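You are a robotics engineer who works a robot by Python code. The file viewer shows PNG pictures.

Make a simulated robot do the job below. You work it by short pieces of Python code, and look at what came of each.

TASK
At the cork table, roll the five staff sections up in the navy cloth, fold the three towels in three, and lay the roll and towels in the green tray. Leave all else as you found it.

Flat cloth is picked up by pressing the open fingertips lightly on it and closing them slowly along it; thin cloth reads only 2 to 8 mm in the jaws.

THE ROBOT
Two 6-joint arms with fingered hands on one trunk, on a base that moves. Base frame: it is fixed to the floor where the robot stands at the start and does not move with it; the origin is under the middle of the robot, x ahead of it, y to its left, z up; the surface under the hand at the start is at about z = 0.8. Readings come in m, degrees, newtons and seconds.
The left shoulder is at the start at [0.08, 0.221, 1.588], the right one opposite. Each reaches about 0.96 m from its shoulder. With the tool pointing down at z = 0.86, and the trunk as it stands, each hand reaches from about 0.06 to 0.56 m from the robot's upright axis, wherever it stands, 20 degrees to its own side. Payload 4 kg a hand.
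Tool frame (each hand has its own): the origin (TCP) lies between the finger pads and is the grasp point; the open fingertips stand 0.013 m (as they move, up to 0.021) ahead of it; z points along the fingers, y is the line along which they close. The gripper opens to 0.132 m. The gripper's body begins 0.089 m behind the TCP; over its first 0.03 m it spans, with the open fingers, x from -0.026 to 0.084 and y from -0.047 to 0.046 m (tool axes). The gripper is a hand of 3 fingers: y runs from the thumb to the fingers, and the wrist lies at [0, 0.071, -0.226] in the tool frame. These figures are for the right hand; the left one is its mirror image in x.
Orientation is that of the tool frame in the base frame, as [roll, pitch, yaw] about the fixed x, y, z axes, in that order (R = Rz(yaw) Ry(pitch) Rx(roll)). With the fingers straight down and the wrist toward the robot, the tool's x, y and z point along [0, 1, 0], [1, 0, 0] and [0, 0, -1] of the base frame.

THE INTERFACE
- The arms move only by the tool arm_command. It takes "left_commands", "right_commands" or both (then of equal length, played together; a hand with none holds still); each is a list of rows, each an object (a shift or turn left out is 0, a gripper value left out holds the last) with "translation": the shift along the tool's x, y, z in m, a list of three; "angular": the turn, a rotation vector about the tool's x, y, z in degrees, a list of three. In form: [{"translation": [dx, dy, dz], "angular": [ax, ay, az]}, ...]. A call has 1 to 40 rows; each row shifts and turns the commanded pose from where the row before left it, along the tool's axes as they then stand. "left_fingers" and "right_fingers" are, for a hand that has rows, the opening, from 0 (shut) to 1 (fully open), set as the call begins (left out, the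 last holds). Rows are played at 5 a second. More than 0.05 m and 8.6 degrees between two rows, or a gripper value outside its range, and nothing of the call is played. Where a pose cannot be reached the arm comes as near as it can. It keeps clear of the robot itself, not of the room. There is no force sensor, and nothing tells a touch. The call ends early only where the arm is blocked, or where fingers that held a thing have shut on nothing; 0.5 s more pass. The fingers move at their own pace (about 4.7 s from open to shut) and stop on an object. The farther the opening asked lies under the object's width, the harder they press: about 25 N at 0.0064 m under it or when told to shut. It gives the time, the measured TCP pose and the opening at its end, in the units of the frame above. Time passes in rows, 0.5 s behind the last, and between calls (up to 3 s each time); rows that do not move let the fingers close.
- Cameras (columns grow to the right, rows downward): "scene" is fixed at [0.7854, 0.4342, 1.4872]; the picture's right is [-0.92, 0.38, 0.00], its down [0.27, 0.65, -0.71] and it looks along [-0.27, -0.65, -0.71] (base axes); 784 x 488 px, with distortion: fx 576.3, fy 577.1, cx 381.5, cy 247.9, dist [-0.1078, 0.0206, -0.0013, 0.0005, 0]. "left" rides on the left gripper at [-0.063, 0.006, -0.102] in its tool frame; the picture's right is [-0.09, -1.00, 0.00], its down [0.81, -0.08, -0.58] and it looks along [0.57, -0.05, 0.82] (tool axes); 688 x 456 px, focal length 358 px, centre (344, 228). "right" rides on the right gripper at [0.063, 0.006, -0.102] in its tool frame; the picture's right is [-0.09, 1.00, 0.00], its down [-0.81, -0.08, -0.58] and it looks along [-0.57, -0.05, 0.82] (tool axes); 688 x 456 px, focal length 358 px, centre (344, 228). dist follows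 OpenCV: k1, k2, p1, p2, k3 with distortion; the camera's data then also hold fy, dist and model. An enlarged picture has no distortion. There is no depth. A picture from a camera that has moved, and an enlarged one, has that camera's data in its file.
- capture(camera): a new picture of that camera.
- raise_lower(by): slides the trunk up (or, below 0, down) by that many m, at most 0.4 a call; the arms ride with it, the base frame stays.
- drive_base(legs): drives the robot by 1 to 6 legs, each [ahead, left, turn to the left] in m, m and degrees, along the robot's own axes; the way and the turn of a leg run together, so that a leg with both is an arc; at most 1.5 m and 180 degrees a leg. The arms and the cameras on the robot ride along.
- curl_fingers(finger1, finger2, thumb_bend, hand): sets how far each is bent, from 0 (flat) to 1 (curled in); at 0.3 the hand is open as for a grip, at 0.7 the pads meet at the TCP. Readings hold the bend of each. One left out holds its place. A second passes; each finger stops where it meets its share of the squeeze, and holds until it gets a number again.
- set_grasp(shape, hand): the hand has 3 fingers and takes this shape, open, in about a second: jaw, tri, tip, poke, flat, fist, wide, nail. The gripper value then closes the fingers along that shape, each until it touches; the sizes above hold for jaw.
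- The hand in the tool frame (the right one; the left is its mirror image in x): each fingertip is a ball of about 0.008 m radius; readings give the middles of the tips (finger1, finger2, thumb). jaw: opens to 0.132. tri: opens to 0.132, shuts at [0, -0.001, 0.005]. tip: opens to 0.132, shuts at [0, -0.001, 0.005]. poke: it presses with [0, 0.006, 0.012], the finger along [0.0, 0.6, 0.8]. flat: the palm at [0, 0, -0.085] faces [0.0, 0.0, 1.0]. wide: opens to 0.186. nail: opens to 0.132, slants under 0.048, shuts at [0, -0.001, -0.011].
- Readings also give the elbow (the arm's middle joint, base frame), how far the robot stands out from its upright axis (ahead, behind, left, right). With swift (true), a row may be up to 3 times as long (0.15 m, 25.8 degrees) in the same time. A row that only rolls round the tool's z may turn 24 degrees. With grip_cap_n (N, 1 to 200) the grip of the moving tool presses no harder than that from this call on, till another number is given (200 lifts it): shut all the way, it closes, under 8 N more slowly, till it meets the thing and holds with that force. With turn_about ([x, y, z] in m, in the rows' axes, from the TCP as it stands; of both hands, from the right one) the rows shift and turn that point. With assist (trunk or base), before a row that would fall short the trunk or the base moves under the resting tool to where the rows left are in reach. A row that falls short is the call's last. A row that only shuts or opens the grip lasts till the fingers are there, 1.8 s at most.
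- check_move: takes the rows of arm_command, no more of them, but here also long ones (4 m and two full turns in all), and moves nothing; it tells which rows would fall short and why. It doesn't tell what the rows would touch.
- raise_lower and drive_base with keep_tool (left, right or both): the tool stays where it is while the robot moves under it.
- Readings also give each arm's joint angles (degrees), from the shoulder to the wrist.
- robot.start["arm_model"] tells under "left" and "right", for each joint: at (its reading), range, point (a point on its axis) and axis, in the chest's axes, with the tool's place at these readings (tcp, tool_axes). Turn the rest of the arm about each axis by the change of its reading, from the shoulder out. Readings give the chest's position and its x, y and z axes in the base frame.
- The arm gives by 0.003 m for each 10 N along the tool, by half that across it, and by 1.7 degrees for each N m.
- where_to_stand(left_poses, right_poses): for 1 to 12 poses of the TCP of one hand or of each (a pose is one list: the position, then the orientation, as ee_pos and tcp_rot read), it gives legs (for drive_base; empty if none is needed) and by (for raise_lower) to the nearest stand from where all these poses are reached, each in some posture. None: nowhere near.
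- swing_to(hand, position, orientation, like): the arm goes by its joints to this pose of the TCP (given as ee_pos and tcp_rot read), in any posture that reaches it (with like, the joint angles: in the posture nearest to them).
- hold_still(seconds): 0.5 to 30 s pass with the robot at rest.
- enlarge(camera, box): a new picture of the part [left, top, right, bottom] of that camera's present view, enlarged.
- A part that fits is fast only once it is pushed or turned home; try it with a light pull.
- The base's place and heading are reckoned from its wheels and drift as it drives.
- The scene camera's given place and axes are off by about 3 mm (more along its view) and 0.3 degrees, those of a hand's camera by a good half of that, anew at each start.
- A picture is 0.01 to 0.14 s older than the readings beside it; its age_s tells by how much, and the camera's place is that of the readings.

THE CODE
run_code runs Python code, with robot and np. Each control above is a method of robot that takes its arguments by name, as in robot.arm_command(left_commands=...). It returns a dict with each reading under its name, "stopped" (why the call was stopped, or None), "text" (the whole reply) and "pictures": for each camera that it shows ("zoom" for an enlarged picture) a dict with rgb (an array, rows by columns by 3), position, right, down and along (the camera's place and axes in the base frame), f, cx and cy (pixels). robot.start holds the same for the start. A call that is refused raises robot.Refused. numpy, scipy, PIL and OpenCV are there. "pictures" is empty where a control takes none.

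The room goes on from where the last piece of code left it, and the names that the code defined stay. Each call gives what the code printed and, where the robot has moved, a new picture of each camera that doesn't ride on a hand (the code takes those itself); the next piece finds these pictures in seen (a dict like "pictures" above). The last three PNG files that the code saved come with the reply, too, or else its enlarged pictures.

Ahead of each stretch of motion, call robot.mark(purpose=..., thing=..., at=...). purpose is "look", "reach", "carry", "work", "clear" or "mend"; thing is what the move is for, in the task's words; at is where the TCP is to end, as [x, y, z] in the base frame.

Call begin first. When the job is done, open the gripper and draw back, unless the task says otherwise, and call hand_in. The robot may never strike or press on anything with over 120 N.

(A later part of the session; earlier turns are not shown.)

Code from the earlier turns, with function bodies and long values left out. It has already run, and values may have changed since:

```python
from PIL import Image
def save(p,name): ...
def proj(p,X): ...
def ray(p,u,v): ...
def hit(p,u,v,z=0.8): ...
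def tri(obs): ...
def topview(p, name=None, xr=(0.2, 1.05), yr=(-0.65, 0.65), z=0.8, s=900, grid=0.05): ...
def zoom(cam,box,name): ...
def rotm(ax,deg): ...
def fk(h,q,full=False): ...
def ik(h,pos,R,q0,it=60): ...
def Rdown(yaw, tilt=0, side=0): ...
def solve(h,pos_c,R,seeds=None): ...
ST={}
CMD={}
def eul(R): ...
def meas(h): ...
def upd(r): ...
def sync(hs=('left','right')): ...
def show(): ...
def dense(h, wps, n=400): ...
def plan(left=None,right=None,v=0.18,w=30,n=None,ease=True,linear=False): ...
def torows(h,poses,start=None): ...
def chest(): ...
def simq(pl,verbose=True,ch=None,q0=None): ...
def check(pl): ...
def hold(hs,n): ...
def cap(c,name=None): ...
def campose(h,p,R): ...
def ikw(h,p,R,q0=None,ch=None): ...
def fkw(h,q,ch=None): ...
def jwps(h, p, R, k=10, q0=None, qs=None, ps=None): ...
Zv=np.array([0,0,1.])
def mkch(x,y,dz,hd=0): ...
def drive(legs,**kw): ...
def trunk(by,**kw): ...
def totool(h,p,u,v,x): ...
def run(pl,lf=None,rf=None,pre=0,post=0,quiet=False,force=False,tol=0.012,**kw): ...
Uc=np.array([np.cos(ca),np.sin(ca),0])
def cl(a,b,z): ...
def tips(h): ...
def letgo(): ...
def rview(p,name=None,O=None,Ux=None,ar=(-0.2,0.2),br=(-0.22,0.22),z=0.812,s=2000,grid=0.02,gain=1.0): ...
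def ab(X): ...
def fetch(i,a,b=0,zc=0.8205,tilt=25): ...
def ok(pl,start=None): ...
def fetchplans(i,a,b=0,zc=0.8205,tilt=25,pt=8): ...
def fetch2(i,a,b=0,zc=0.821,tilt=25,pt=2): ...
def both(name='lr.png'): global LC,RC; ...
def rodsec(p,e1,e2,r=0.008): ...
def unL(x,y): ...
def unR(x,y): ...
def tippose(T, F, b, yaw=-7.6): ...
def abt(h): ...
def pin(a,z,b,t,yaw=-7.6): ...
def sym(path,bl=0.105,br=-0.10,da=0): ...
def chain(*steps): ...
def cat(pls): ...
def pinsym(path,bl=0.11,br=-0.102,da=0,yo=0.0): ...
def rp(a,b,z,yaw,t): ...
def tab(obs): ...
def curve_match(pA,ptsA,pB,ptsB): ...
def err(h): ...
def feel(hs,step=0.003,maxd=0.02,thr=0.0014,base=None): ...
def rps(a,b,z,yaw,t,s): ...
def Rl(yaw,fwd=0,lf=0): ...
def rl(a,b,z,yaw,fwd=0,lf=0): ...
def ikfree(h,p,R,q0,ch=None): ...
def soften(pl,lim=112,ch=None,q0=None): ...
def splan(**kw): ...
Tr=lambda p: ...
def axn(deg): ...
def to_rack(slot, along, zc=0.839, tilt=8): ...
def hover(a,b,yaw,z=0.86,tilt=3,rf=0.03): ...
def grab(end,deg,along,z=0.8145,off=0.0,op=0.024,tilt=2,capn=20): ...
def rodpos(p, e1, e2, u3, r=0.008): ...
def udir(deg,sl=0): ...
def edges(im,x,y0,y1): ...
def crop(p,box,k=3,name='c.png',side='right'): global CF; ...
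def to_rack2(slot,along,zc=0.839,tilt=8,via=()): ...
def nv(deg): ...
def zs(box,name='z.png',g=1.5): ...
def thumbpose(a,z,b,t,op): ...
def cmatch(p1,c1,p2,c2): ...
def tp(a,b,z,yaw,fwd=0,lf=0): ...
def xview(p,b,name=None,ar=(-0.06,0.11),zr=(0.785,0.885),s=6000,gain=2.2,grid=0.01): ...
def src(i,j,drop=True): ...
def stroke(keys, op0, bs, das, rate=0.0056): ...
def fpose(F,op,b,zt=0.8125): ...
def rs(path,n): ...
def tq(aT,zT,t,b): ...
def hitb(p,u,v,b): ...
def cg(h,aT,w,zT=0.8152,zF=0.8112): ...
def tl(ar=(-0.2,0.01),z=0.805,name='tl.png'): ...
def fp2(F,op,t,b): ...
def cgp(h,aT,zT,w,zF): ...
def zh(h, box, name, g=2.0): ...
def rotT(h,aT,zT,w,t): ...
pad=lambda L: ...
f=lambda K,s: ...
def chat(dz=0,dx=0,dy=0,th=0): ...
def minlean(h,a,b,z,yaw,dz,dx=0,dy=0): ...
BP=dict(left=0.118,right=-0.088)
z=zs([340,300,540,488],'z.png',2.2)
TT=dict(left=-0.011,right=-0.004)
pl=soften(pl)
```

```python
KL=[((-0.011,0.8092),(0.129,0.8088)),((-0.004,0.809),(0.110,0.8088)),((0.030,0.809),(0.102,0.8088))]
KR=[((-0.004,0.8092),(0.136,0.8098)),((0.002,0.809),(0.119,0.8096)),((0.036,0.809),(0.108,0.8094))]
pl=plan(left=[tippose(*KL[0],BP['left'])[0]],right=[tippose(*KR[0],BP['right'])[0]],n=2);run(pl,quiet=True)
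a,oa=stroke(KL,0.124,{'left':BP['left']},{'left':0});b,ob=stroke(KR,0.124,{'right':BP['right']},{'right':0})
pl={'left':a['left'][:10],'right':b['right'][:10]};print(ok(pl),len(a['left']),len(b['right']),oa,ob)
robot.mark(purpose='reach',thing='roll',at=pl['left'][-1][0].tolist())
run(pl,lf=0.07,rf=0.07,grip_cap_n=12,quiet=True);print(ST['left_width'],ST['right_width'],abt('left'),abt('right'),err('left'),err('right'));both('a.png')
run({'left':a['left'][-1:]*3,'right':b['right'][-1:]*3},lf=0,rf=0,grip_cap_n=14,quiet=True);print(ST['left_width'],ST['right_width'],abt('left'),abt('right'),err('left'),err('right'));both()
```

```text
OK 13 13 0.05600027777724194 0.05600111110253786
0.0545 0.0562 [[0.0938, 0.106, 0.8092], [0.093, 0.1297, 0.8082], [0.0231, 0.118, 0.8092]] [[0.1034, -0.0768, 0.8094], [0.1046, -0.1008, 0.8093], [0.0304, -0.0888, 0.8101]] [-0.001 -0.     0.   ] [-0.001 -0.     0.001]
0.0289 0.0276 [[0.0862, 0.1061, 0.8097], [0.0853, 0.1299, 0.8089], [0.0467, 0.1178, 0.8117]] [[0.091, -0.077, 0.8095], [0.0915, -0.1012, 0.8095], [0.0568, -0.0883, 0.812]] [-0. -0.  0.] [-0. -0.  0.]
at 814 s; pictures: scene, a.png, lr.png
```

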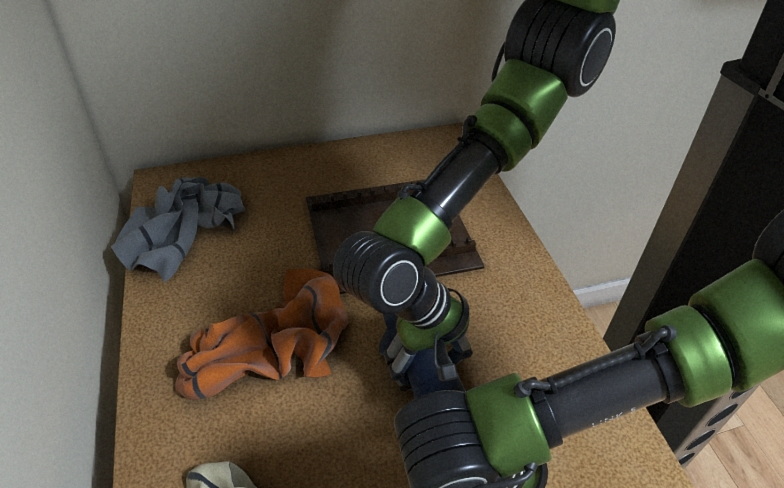

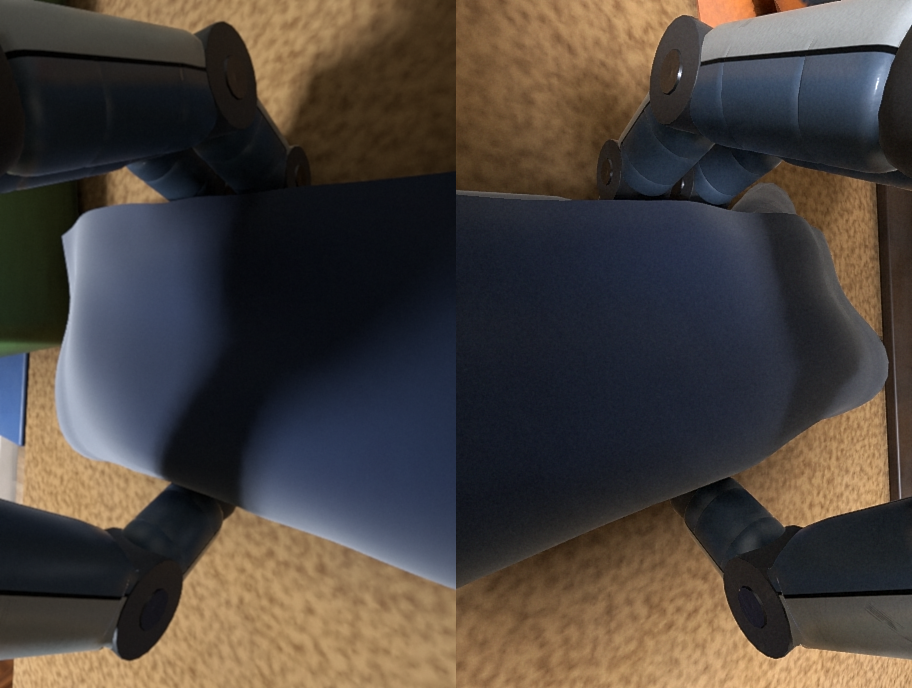

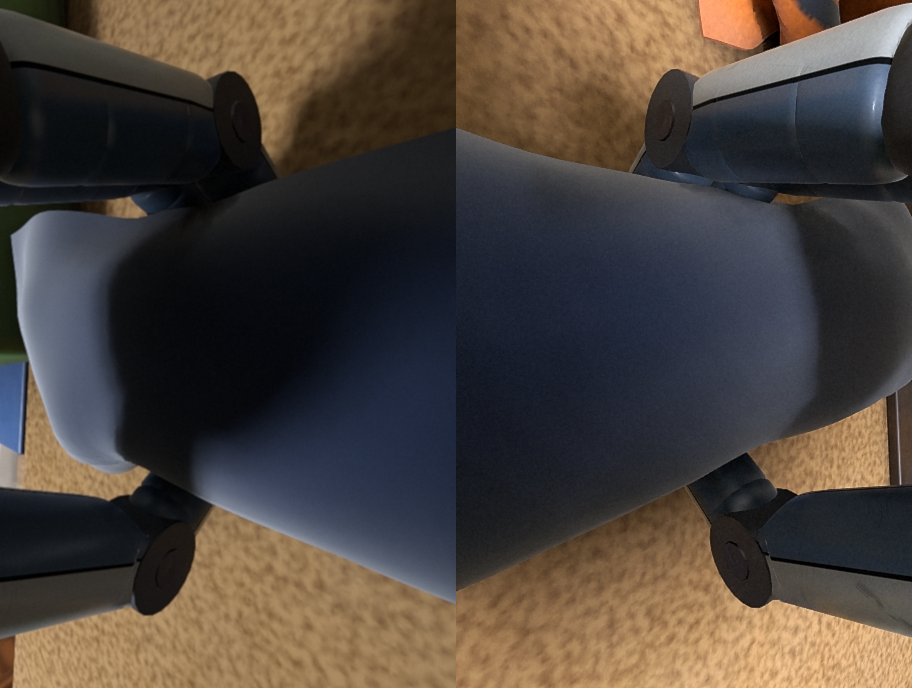

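```python
robot.mark(purpose='carry',thing='roll',at=cl(-0.112,BP['left'],0.815).tolist())
aL=ab(CMD['left'][0]);aR=ab(CMD['right'][0])
pl=splan(left=[rp(aL[0]-0.008,BP['left'],0.826,-7.6,0.5),rp(-0.02,BP['left'],0.832,-7.6,1.5),rp(-0.10,BP['left'],0.828,-7.6,0.5),rp(-0.112,BP['left'],0.819,-7.6,0)],right=[rp(aR[0]-0.008,BP['right'],0.826,-7.6,0.5),rp(-0.017,BP['right'],0.832,-7.6,1.5),rp(-0.10,BP['right'],0.828,-7.6,0.5),rp(-0.112,BP['right'],0.819,-7.6,0)],v=0.09);print(ok(pl))
run(pl,quiet=True);print(ST['left_width'],ST['right_width'],abt('left'),abt('right'),err('left'),err('right'));both()
```

```text
OK
0.0144 0.0161 [[-0.1001, 0.1065, 0.815], [-0.1008, 0.1294, 0.8161], [-0.1229, 0.1175, 0.8174]] [[-0.098, -0.0761, 0.8166], [-0.0983, -0.1014, 0.8152], [-0.1224, -0.0888, 0.818]] [ 0. -0.  0.] [ 0.    -0.     0.001]
at 818 s; pictures: scene, lr.png
```

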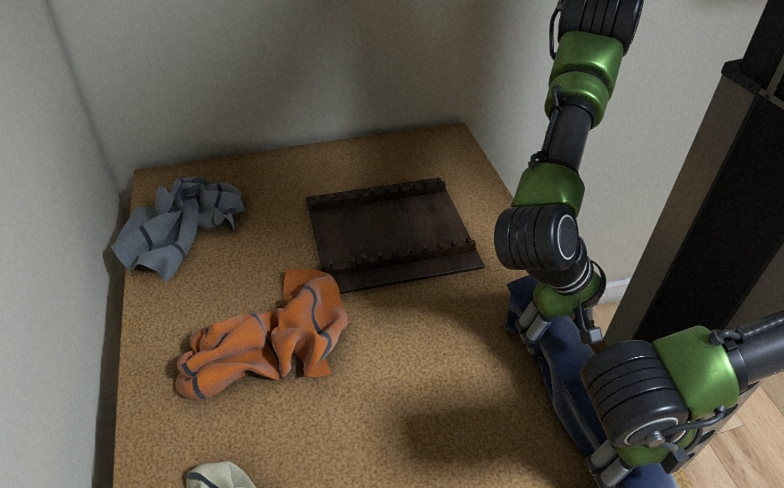

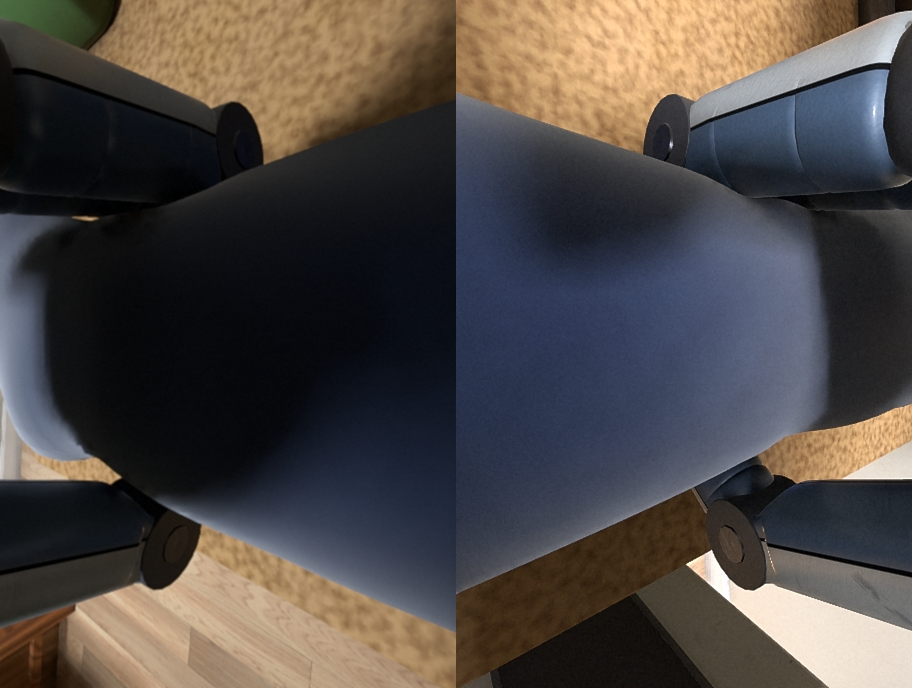

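```python
pl=plan(left=[rp(-0.132,BP['left'],0.8145,-7.6,0)],right=[rp(-0.132,BP['right'],0.8145,-7.6,0)],n=4);run(pl,quiet=True)
pl={}
for h in BP:
    rows=[]
    for k in range(1,14):
        o=min(0.012+0.0056*k,0.082)
        rows.append(rotT(h,-0.146-0.008*k/13,0.8102,o,0))
    pl[h]=rows
print(ok(pl))
robot.mark(purpose='clear',thing='roll',at=pl['left'][-1][0].tolist())
run(pl,lf=0.082,rf=0.082,quiet=True);print(ST['left_width'],ST['right_width'],abt('left'),abt('right'),err('left'),err('right'));both();tl((-0.22,0.0),z=0.822);z=zs([460,260,700,488],'z.png',2.2)
```

```text
OK
0.0834 0.0828 [[-0.0568, 0.1057, 0.8103], [-0.0559, 0.1298, 0.8092], [-0.1556, 0.118, 0.81]] [[-0.0561, -0.0763, 0.8093], [-0.0574, -0.1012, 0.8107], [-0.1558, -0.0889, 0.8102]] [-0.    -0.001  0.   ] [-0.001 -0.    -0.   ]
at 822 s; pictures: scene, lr.png, tl.png, z.png
```

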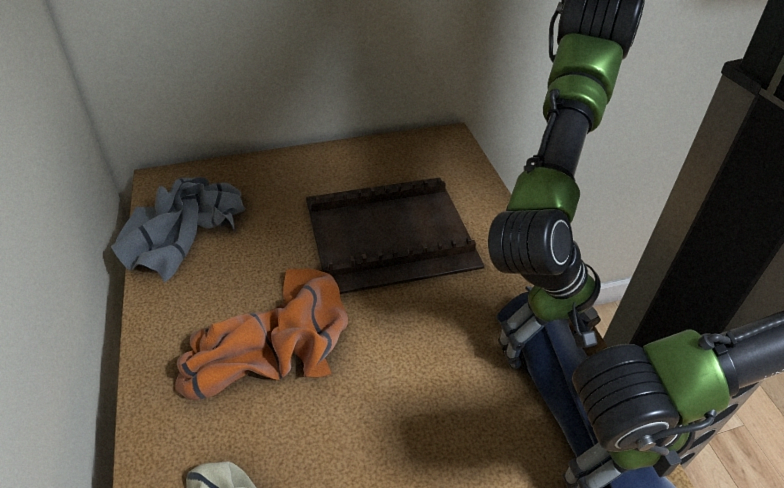

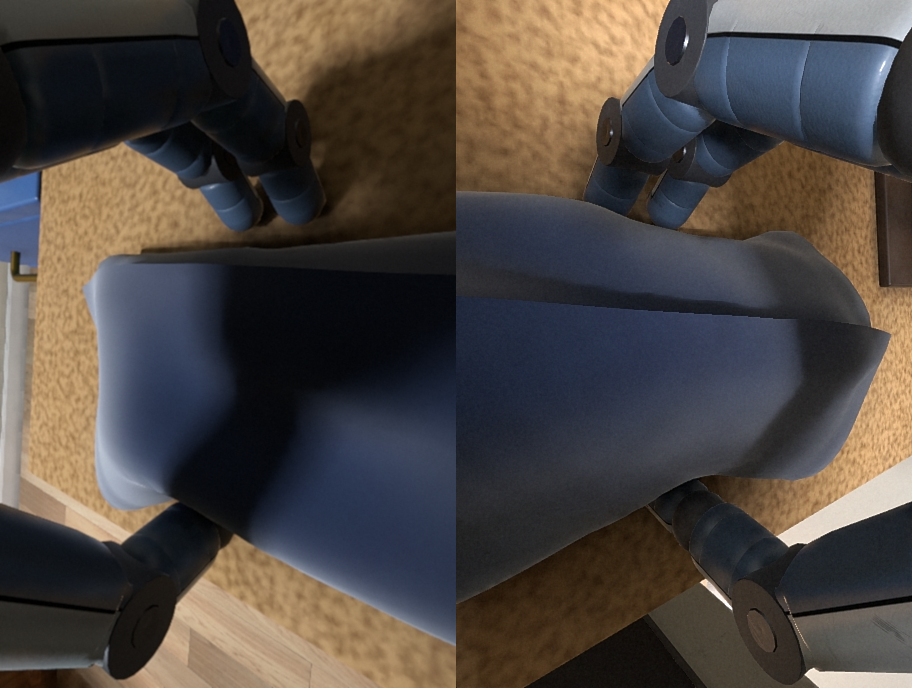

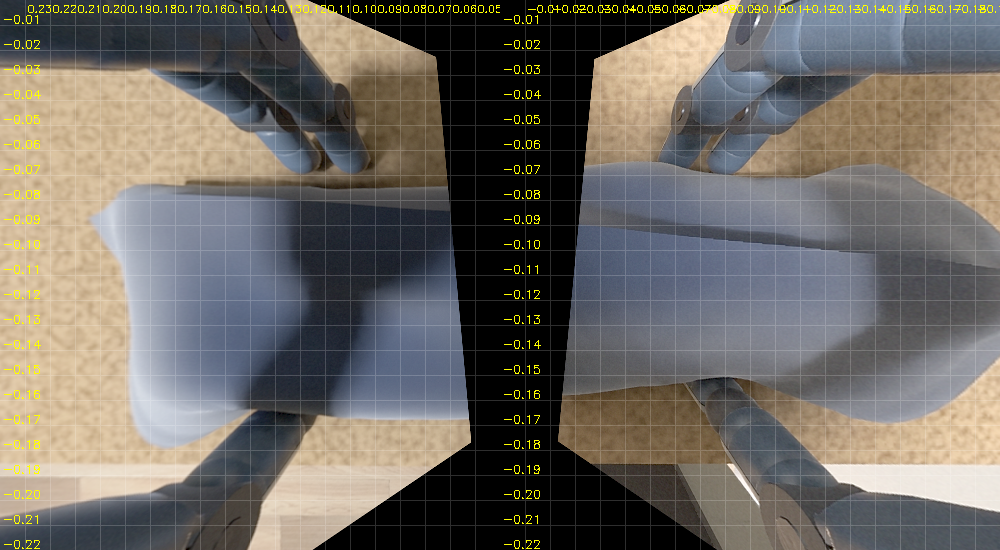

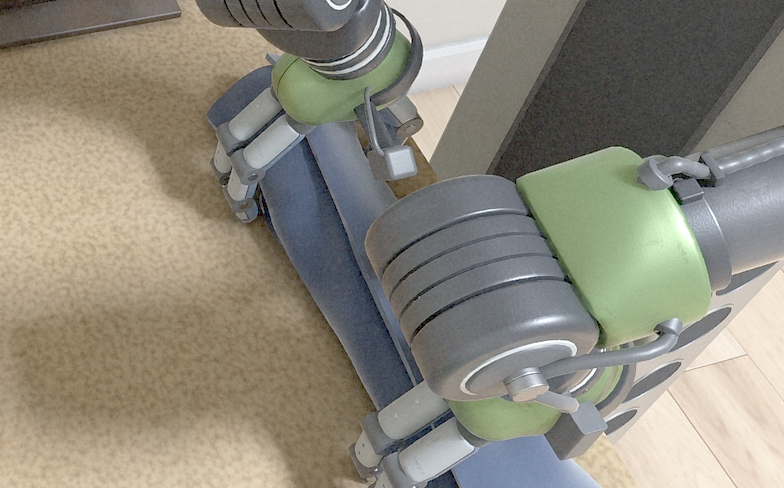

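```python
robot.mark(purpose='work',thing='roll',at=cl(-0.06,BP['left'],0.83).tolist())
pl={}
for h in BP:
    rows=[];N=10
    for k in range(1,N+1):
        o=min(0.083+0.0056*k,0.124);s=k/N;e=s*s*(3-2*s);u=min(1,k/7);u=u*u*(3-2*u)
        rows.append(rotT(h,-0.155+0.028*e,0.8102+0.003*e,o,15*u))
    pl[h]=rows
pl=soften(pl);print(ok(pl))
run(pl,lf=0.124,rf=0.124,quiet=True);print(ST['left_width'],ST['right_width'],abt('left'),abt('right'),err('left'),err('right'));both();tl((-0.2,0.02),z=0.825);z=zs([440,260,680,488],'z.png',2.2)
```

```text
OK
0.1252 0.1243 [[0.0082, 0.106, 0.8478], [0.0093, 0.1292, 0.8484], [-0.1282, 0.1174, 0.8132]] [[0.008, -0.0767, 0.8494], [0.0085, -0.1009, 0.8498], [-0.1287, -0.0892, 0.814]] [ 0.    -0.001  0.   ] [-0.    -0.001  0.   ]
at 825 s; pictures: scene, lr.png, tl.png, z.png
```

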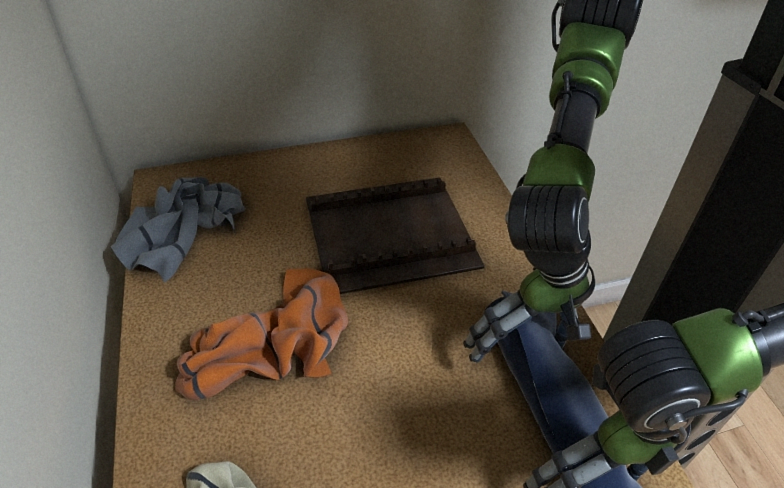

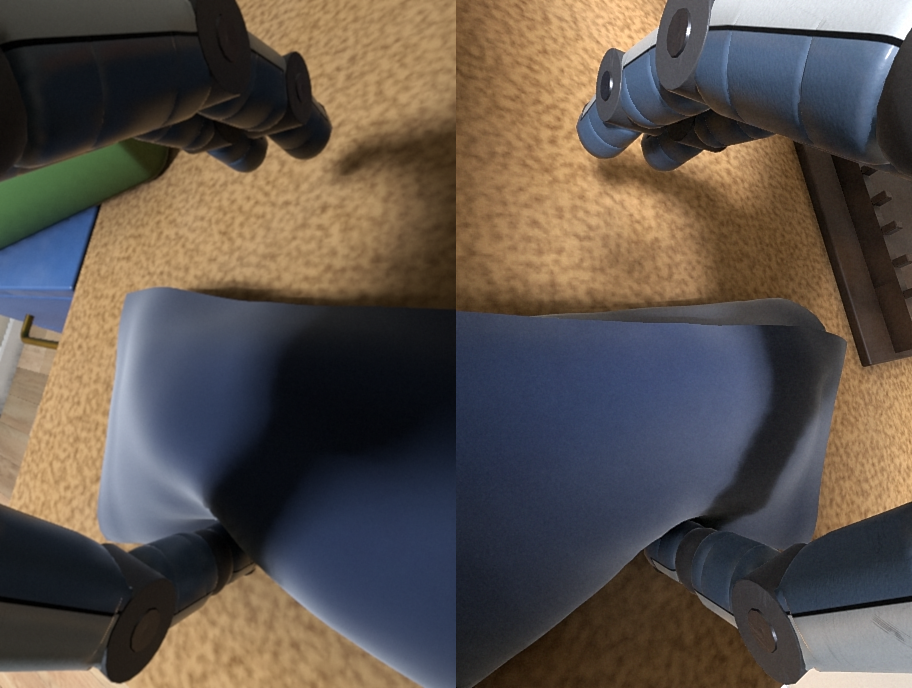

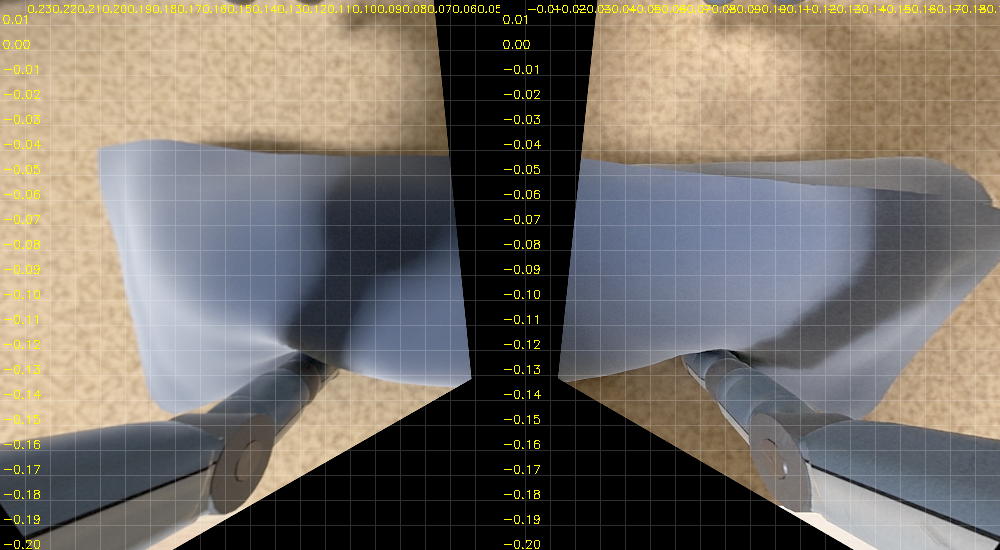

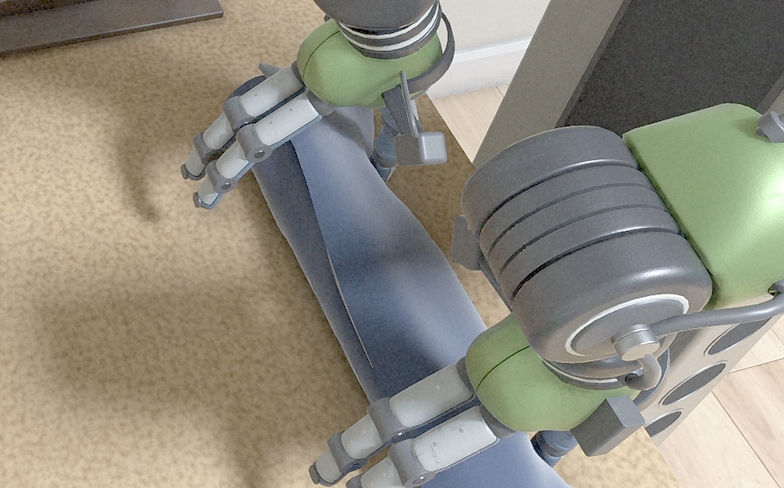

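```python
pl=splan(left=[rotT('left',-0.101,0.8135,0.124,15)],right=[rotT('right',-0.098,0.8135,0.124,15)],n=7);print(ok(pl))
robot.mark(purpose='work',thing='roll',at=pl['left'][-1][0].tolist())
run(pl,quiet=True);print(abt('left'),abt('right'),err('left'),err('right'));both();tl((-0.17,0.05),z=0.822);z=zs([420,260,660,488],'z.png',2.2)
```

```text
OK
[[0.0341, 0.1065, 0.8477], [0.0351, 0.1297, 0.8483], [-0.1013, 0.1179, 0.8139]] [[0.0374, -0.0762, 0.8495], [0.0379, -0.1004, 0.8498], [-0.0994, -0.0882, 0.8142]] [ 0. -0. -0.] [ 0. -0.  0.]
at 827 s; pictures: scene, lr.png, tl.png, z.png
```

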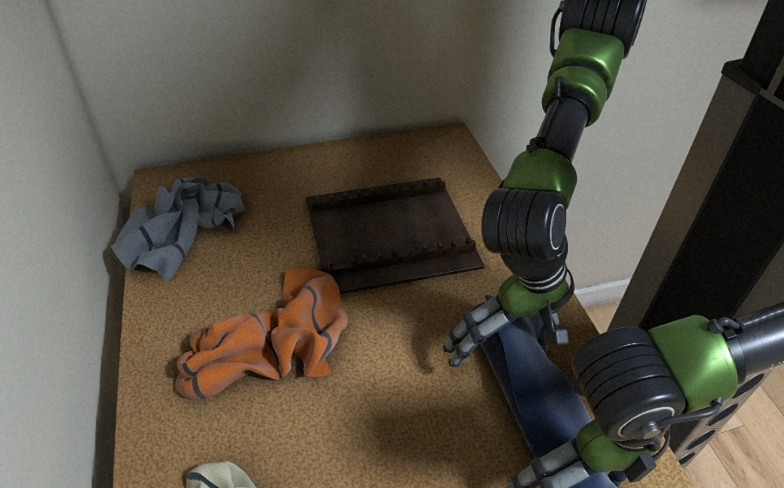

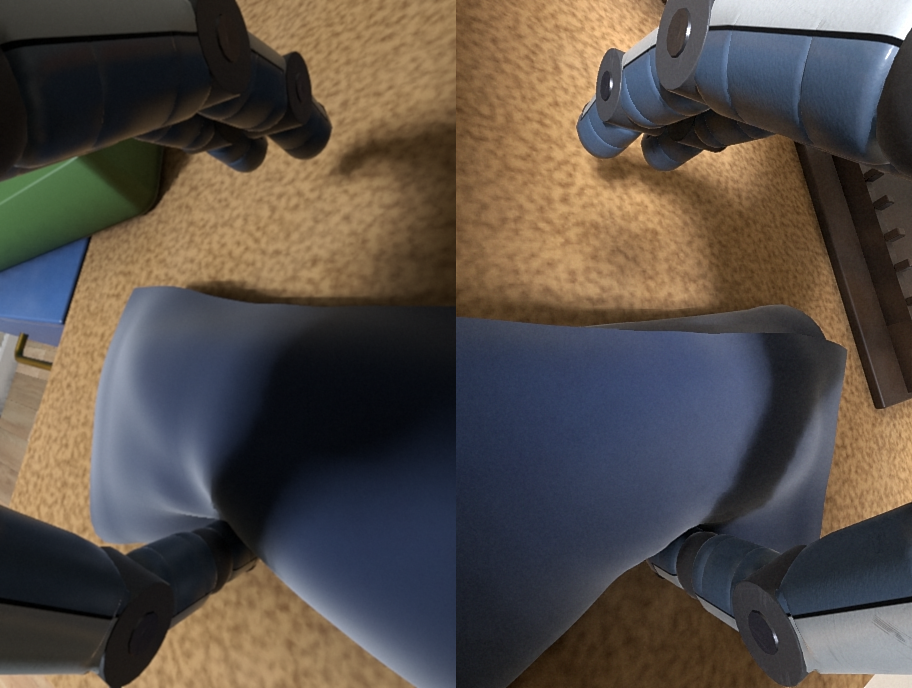

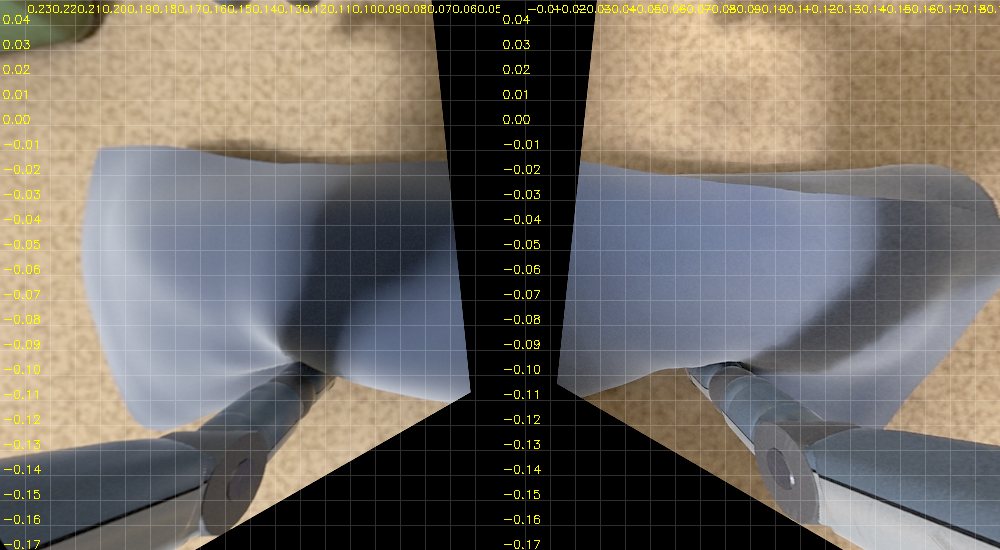

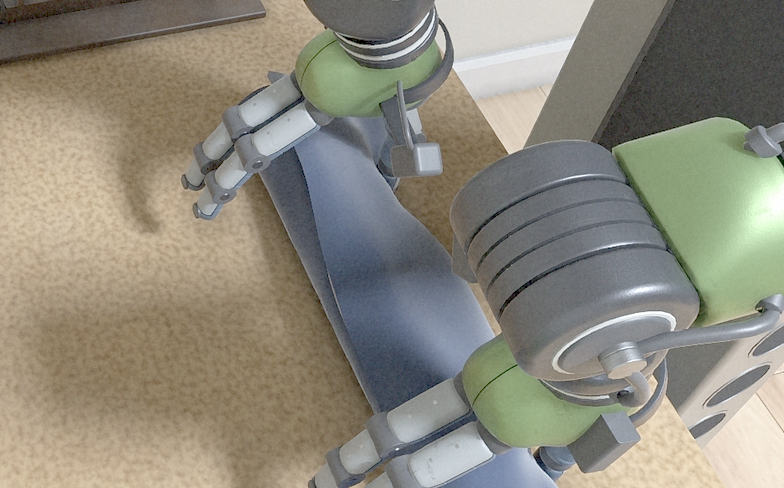

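```python
def climb(a0,ph,z0=0.8128,r=0.0205,g=0.017):
    return (a0+r+g*ph-r*np.cos(ph),z0+r*np.sin(ph))
PH=np.radians(np.linspace(0,90,10))[1:]
pl={h:[rotT(h,*climb(a0,ph),0.124,15) for ph in PH] for h,a0 in(('left',-0.101),('right',-0.098))};pl=soften(pl);print(ok(pl))
robot.mark(purpose='work',thing='roll',at=pl['left'][-1][0].tolist())
run(pl,quiet=True);print(abt('left'),abt('right'),err('left'),err('right'));both();tl((-0.14,0.08),z=0.822);z=zs([400,260,640,488],'z.png',2.2)
```

```text
OK
[[0.0826, 0.1058, 0.8672], [0.0837, 0.129, 0.8678], [-0.0545, 0.1179, 0.8338]] [[0.0855, -0.0767, 0.8694], [0.086, -0.1009, 0.8698], [-0.0507, -0.0892, 0.8332]] [ 0.001 -0.001 -0.   ] [ 0.001 -0.001  0.   ]
at 830 s; pictures: scene, lr.png, tl.png, z.png
```

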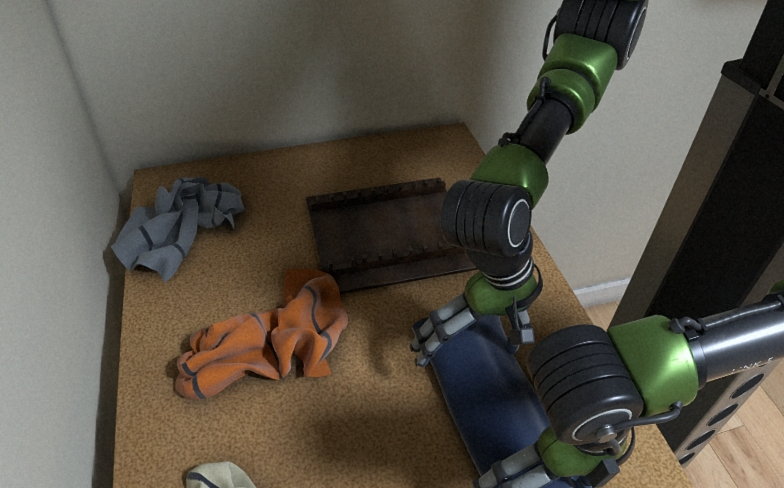

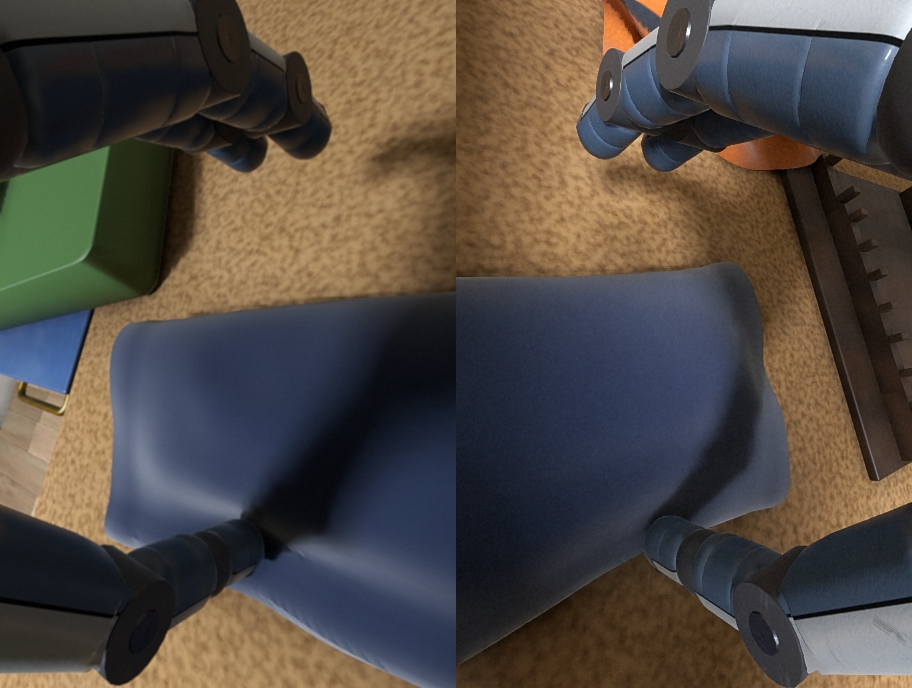

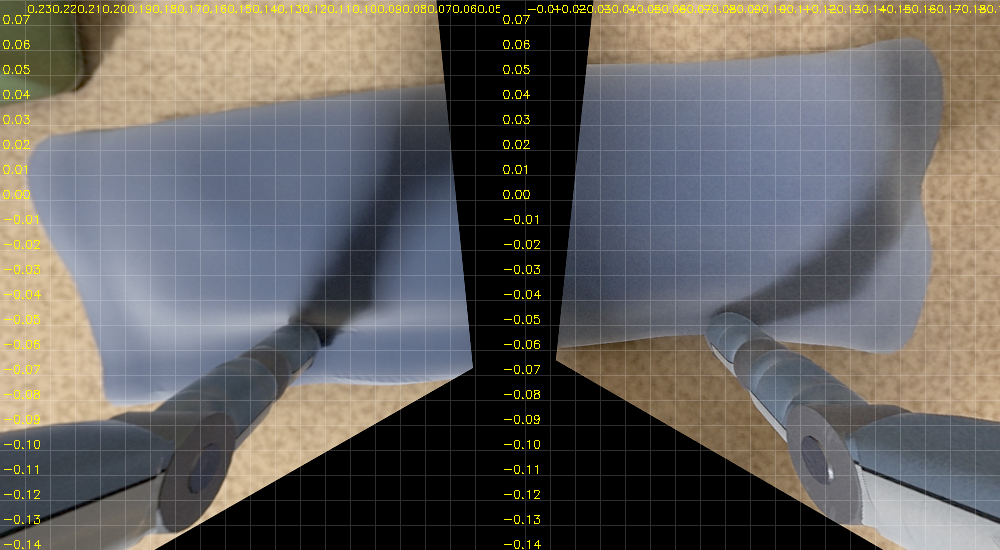

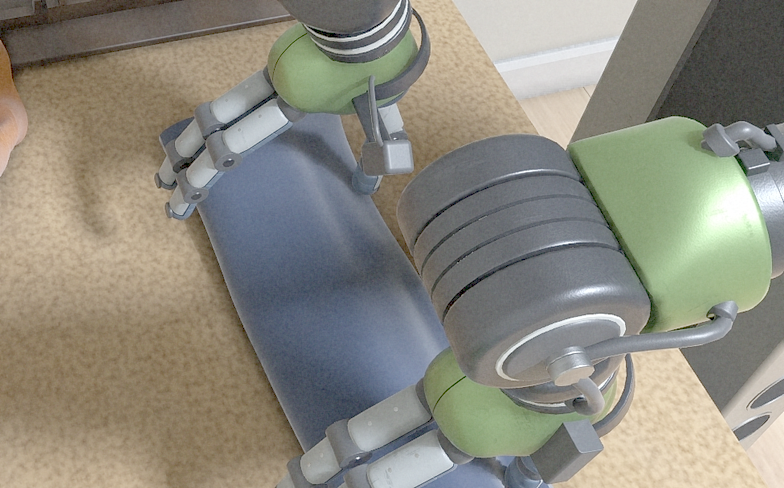

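```python
robot.mark(purpose='look',thing='roll',at=cl(0.015,-0.275,0.893).tolist())
pl=splan(right=[rotT('right',-0.056,0.853,0.124,16),rl(0.015,-0.18,0.905,-9,24,28),rl(0.015,-0.275,0.893,-10,30,58)],v=0.15,w=35);print(ok(pl))
print(min(min((p+R@np.array([0,y,0.004]))[2] for y in(-0.07,0.07)) for p,R in pl['right'][-6:]))
run(pl,quiet=True);RE=cap('right','re.png');xview(RE,-0.158,'xv.png',ar=(-0.08,0.09));print(ab(RE['position']))
zz=robot.enlarge(camera='right',box=[150,0,400,160])['pictures']['zoom'];Image.fromarray((255*(zz['rgb']/255.)**(1/2.4)).astype(np.uint8)).save('zz.png')
```

```text
OK
0.8549233288970317
[-0.037 -0.324  0.989]
at 833 s; pictures: scene, re.png, xv.png, zz.png
```

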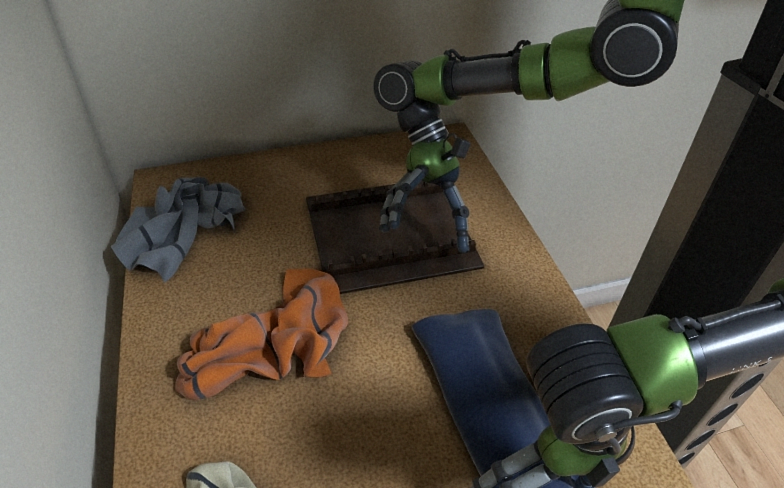

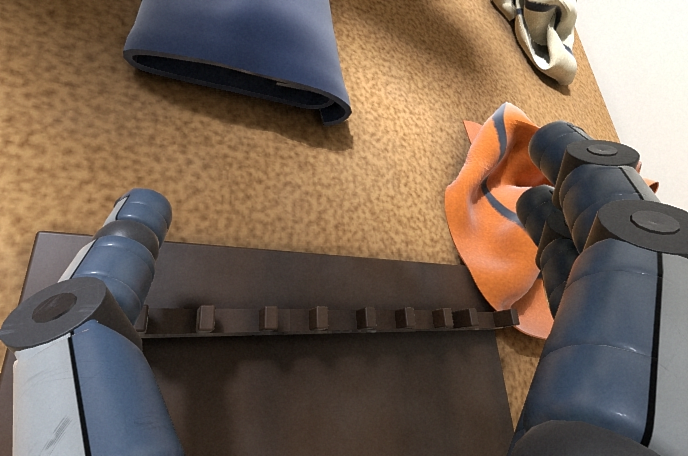

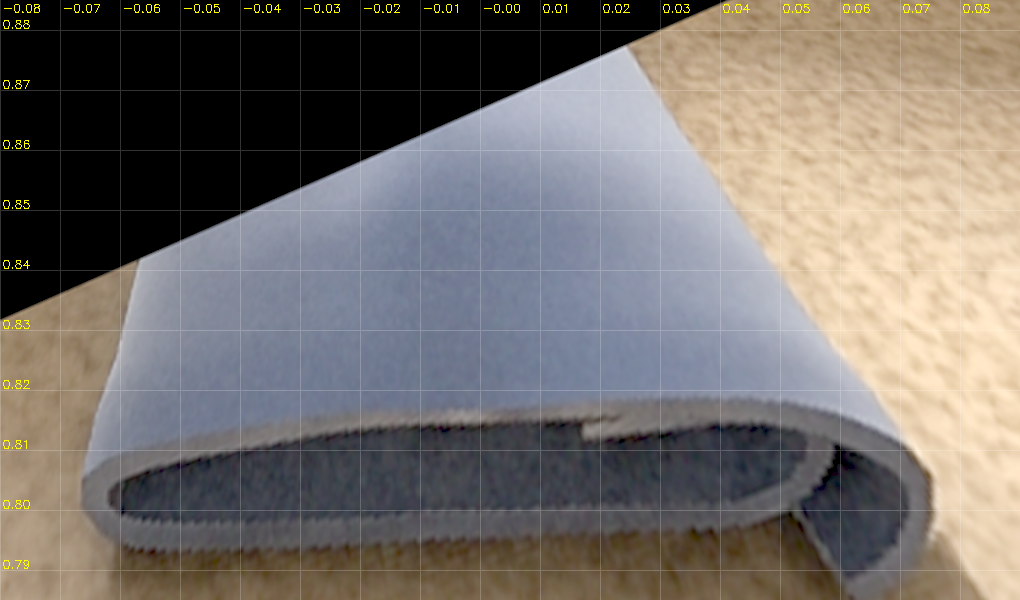

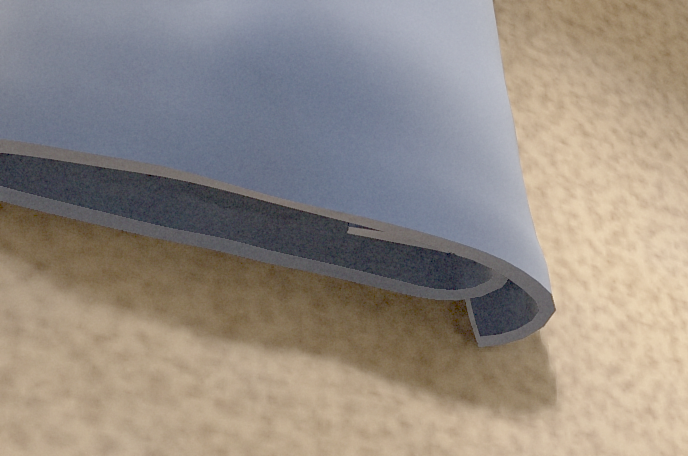

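```python
TT=dict(left=-0.089,right=-0.069)
robot.mark(purpose='mend',thing='roll',at=cl(-0.02,BP['left'],0.815).tolist())
pl=splan(left=[rotT('left',-0.06,0.845,0.124,14),rotT('left',-0.085,0.842,0.124,9),rotT('left',TT['left'],0.828,0.124,3),rotT('left',TT['left'],0.8105,0.124,0)],
         right=[rl(0.01,-0.18,0.905,-9,22,26),rotT('right',-0.066,0.858,0.124,11),rotT('right',TT['right'],0.832,0.124,2),rotT('right',TT['right'],0.8108,0.124,0)],v=0.12,w=35);print(ok(pl),len(pl['left']))
run(pl,quiet=True);print(abt('left'),abt('right'),err('left'),err('right'));both();tl((-0.12,0.1),z=0.815)
```

```text
OK 14
[[0.0511, 0.1063, 0.8093], [0.0523, 0.1295, 0.8098], [-0.0899, 0.1183, 0.8116]] [[0.0717, -0.0759, 0.8102], [0.0723, -0.1001, 0.8106], [-0.0692, -0.089, 0.8106]] [ 0.001 -0.     0.   ] [ 0.001 -0.    -0.   ]
at 836 s; pictures: scene, lr.png, tl.png
```

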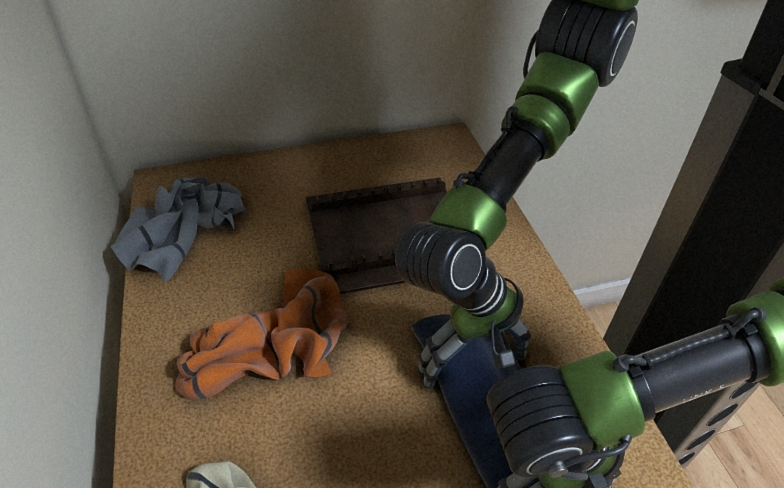

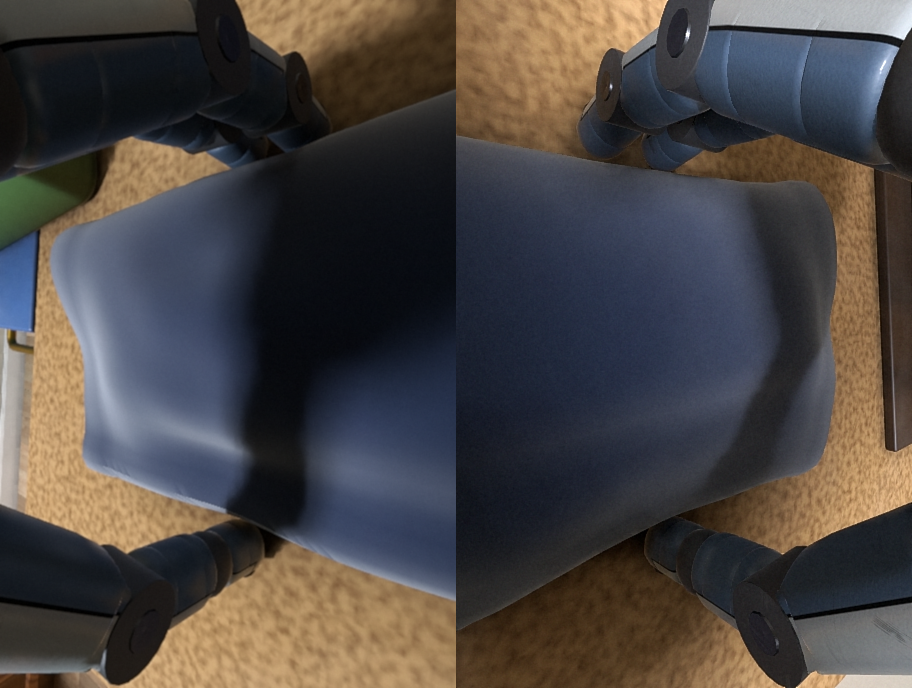

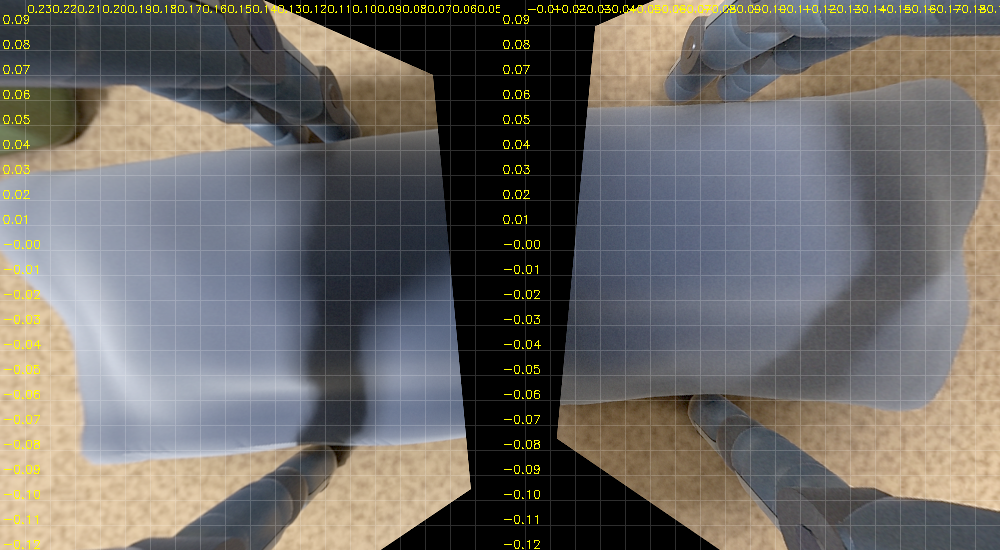

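```python
KL=[((-0.089,0.8103),(0.051,0.8103)),((-0.079,0.8105),(0.041,0.8105))]
KR=[((-0.069,0.8106),(0.071,0.8106)),((-0.061,0.8105),(0.059,0.8108))]
a,oa=stroke(KL,0.124,{'left':BP['left']},{'left':0});b,ob=stroke(KR,0.124,{'right':BP['right']},{'right':0})
pl={'left':a['left'],'right':b['right']};print(ok(pl),len(a['left']),len(b['right']),oa,ob)
run(pl,lf=oa,rf=ob,grip_cap_n=10,post=1,quiet=True);print(ST['left_width'],ST['right_width'],abt('left'),abt('right'));both('a.png')
```

```text
OK 4 4 0.104 0.10400037499941406
0.0859 0.0893 [[0.0326, 0.106, 0.8097], [0.0327, 0.1296, 0.8101], [-0.0684, 0.1181, 0.8112]] [[0.052, -0.0758, 0.8092], [0.0515, -0.0994, 0.8085], [-0.0525, -0.0877, 0.8095]]
at 839 s; pictures: scene, a.png
```

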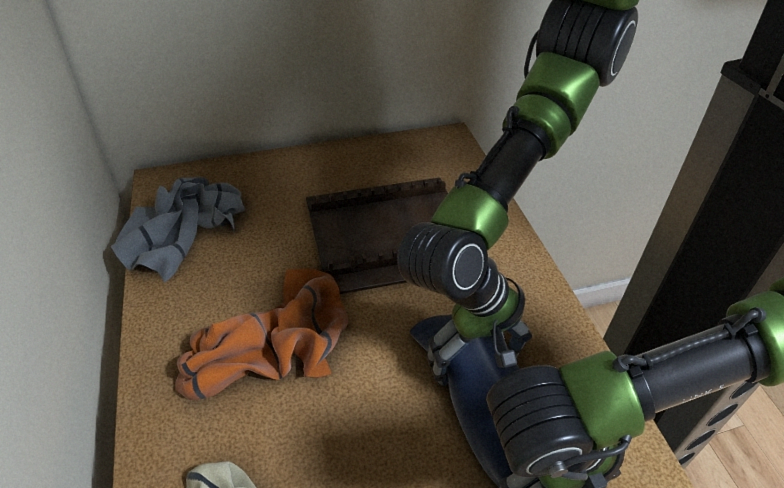

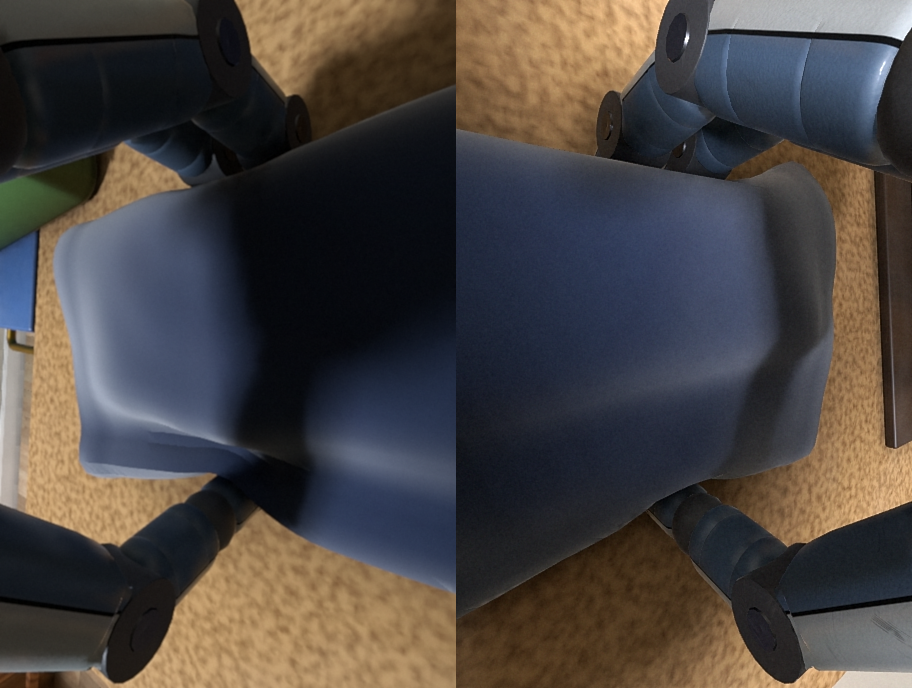

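```python
pl=plan(left=[(CMD['left'][0]-0.084*Uc+0.0006*Zv,CMD['left'][1])],right=[(CMD['right'][0]-0.101*Uc+0.001*Zv,CMD['right'][1])],v=0.07);print(ok(pl))
robot.mark(purpose='mend',thing='roll',at=pl['left'][-1][0].tolist())
run(pl,quiet=True);print(ST['left_width'],ST['right_width'],abt('left'),abt('right'));both();tl((-0.2,0.02),z=0.818);z=zs([440,260,680,488],'z.png',2.2)
```

```text
OK
0.1047 0.1039 [[-0.0418, 0.1056, 0.8107], [-0.0409, 0.1295, 0.8114], [-0.1628, 0.1176, 0.8113]] [[-0.0403, -0.0763, 0.8104], [-0.0407, -0.1009, 0.8098], [-0.1614, -0.0885, 0.8108]]
at 842 s; pictures: scene, lr.png, tl.png, z.png
```

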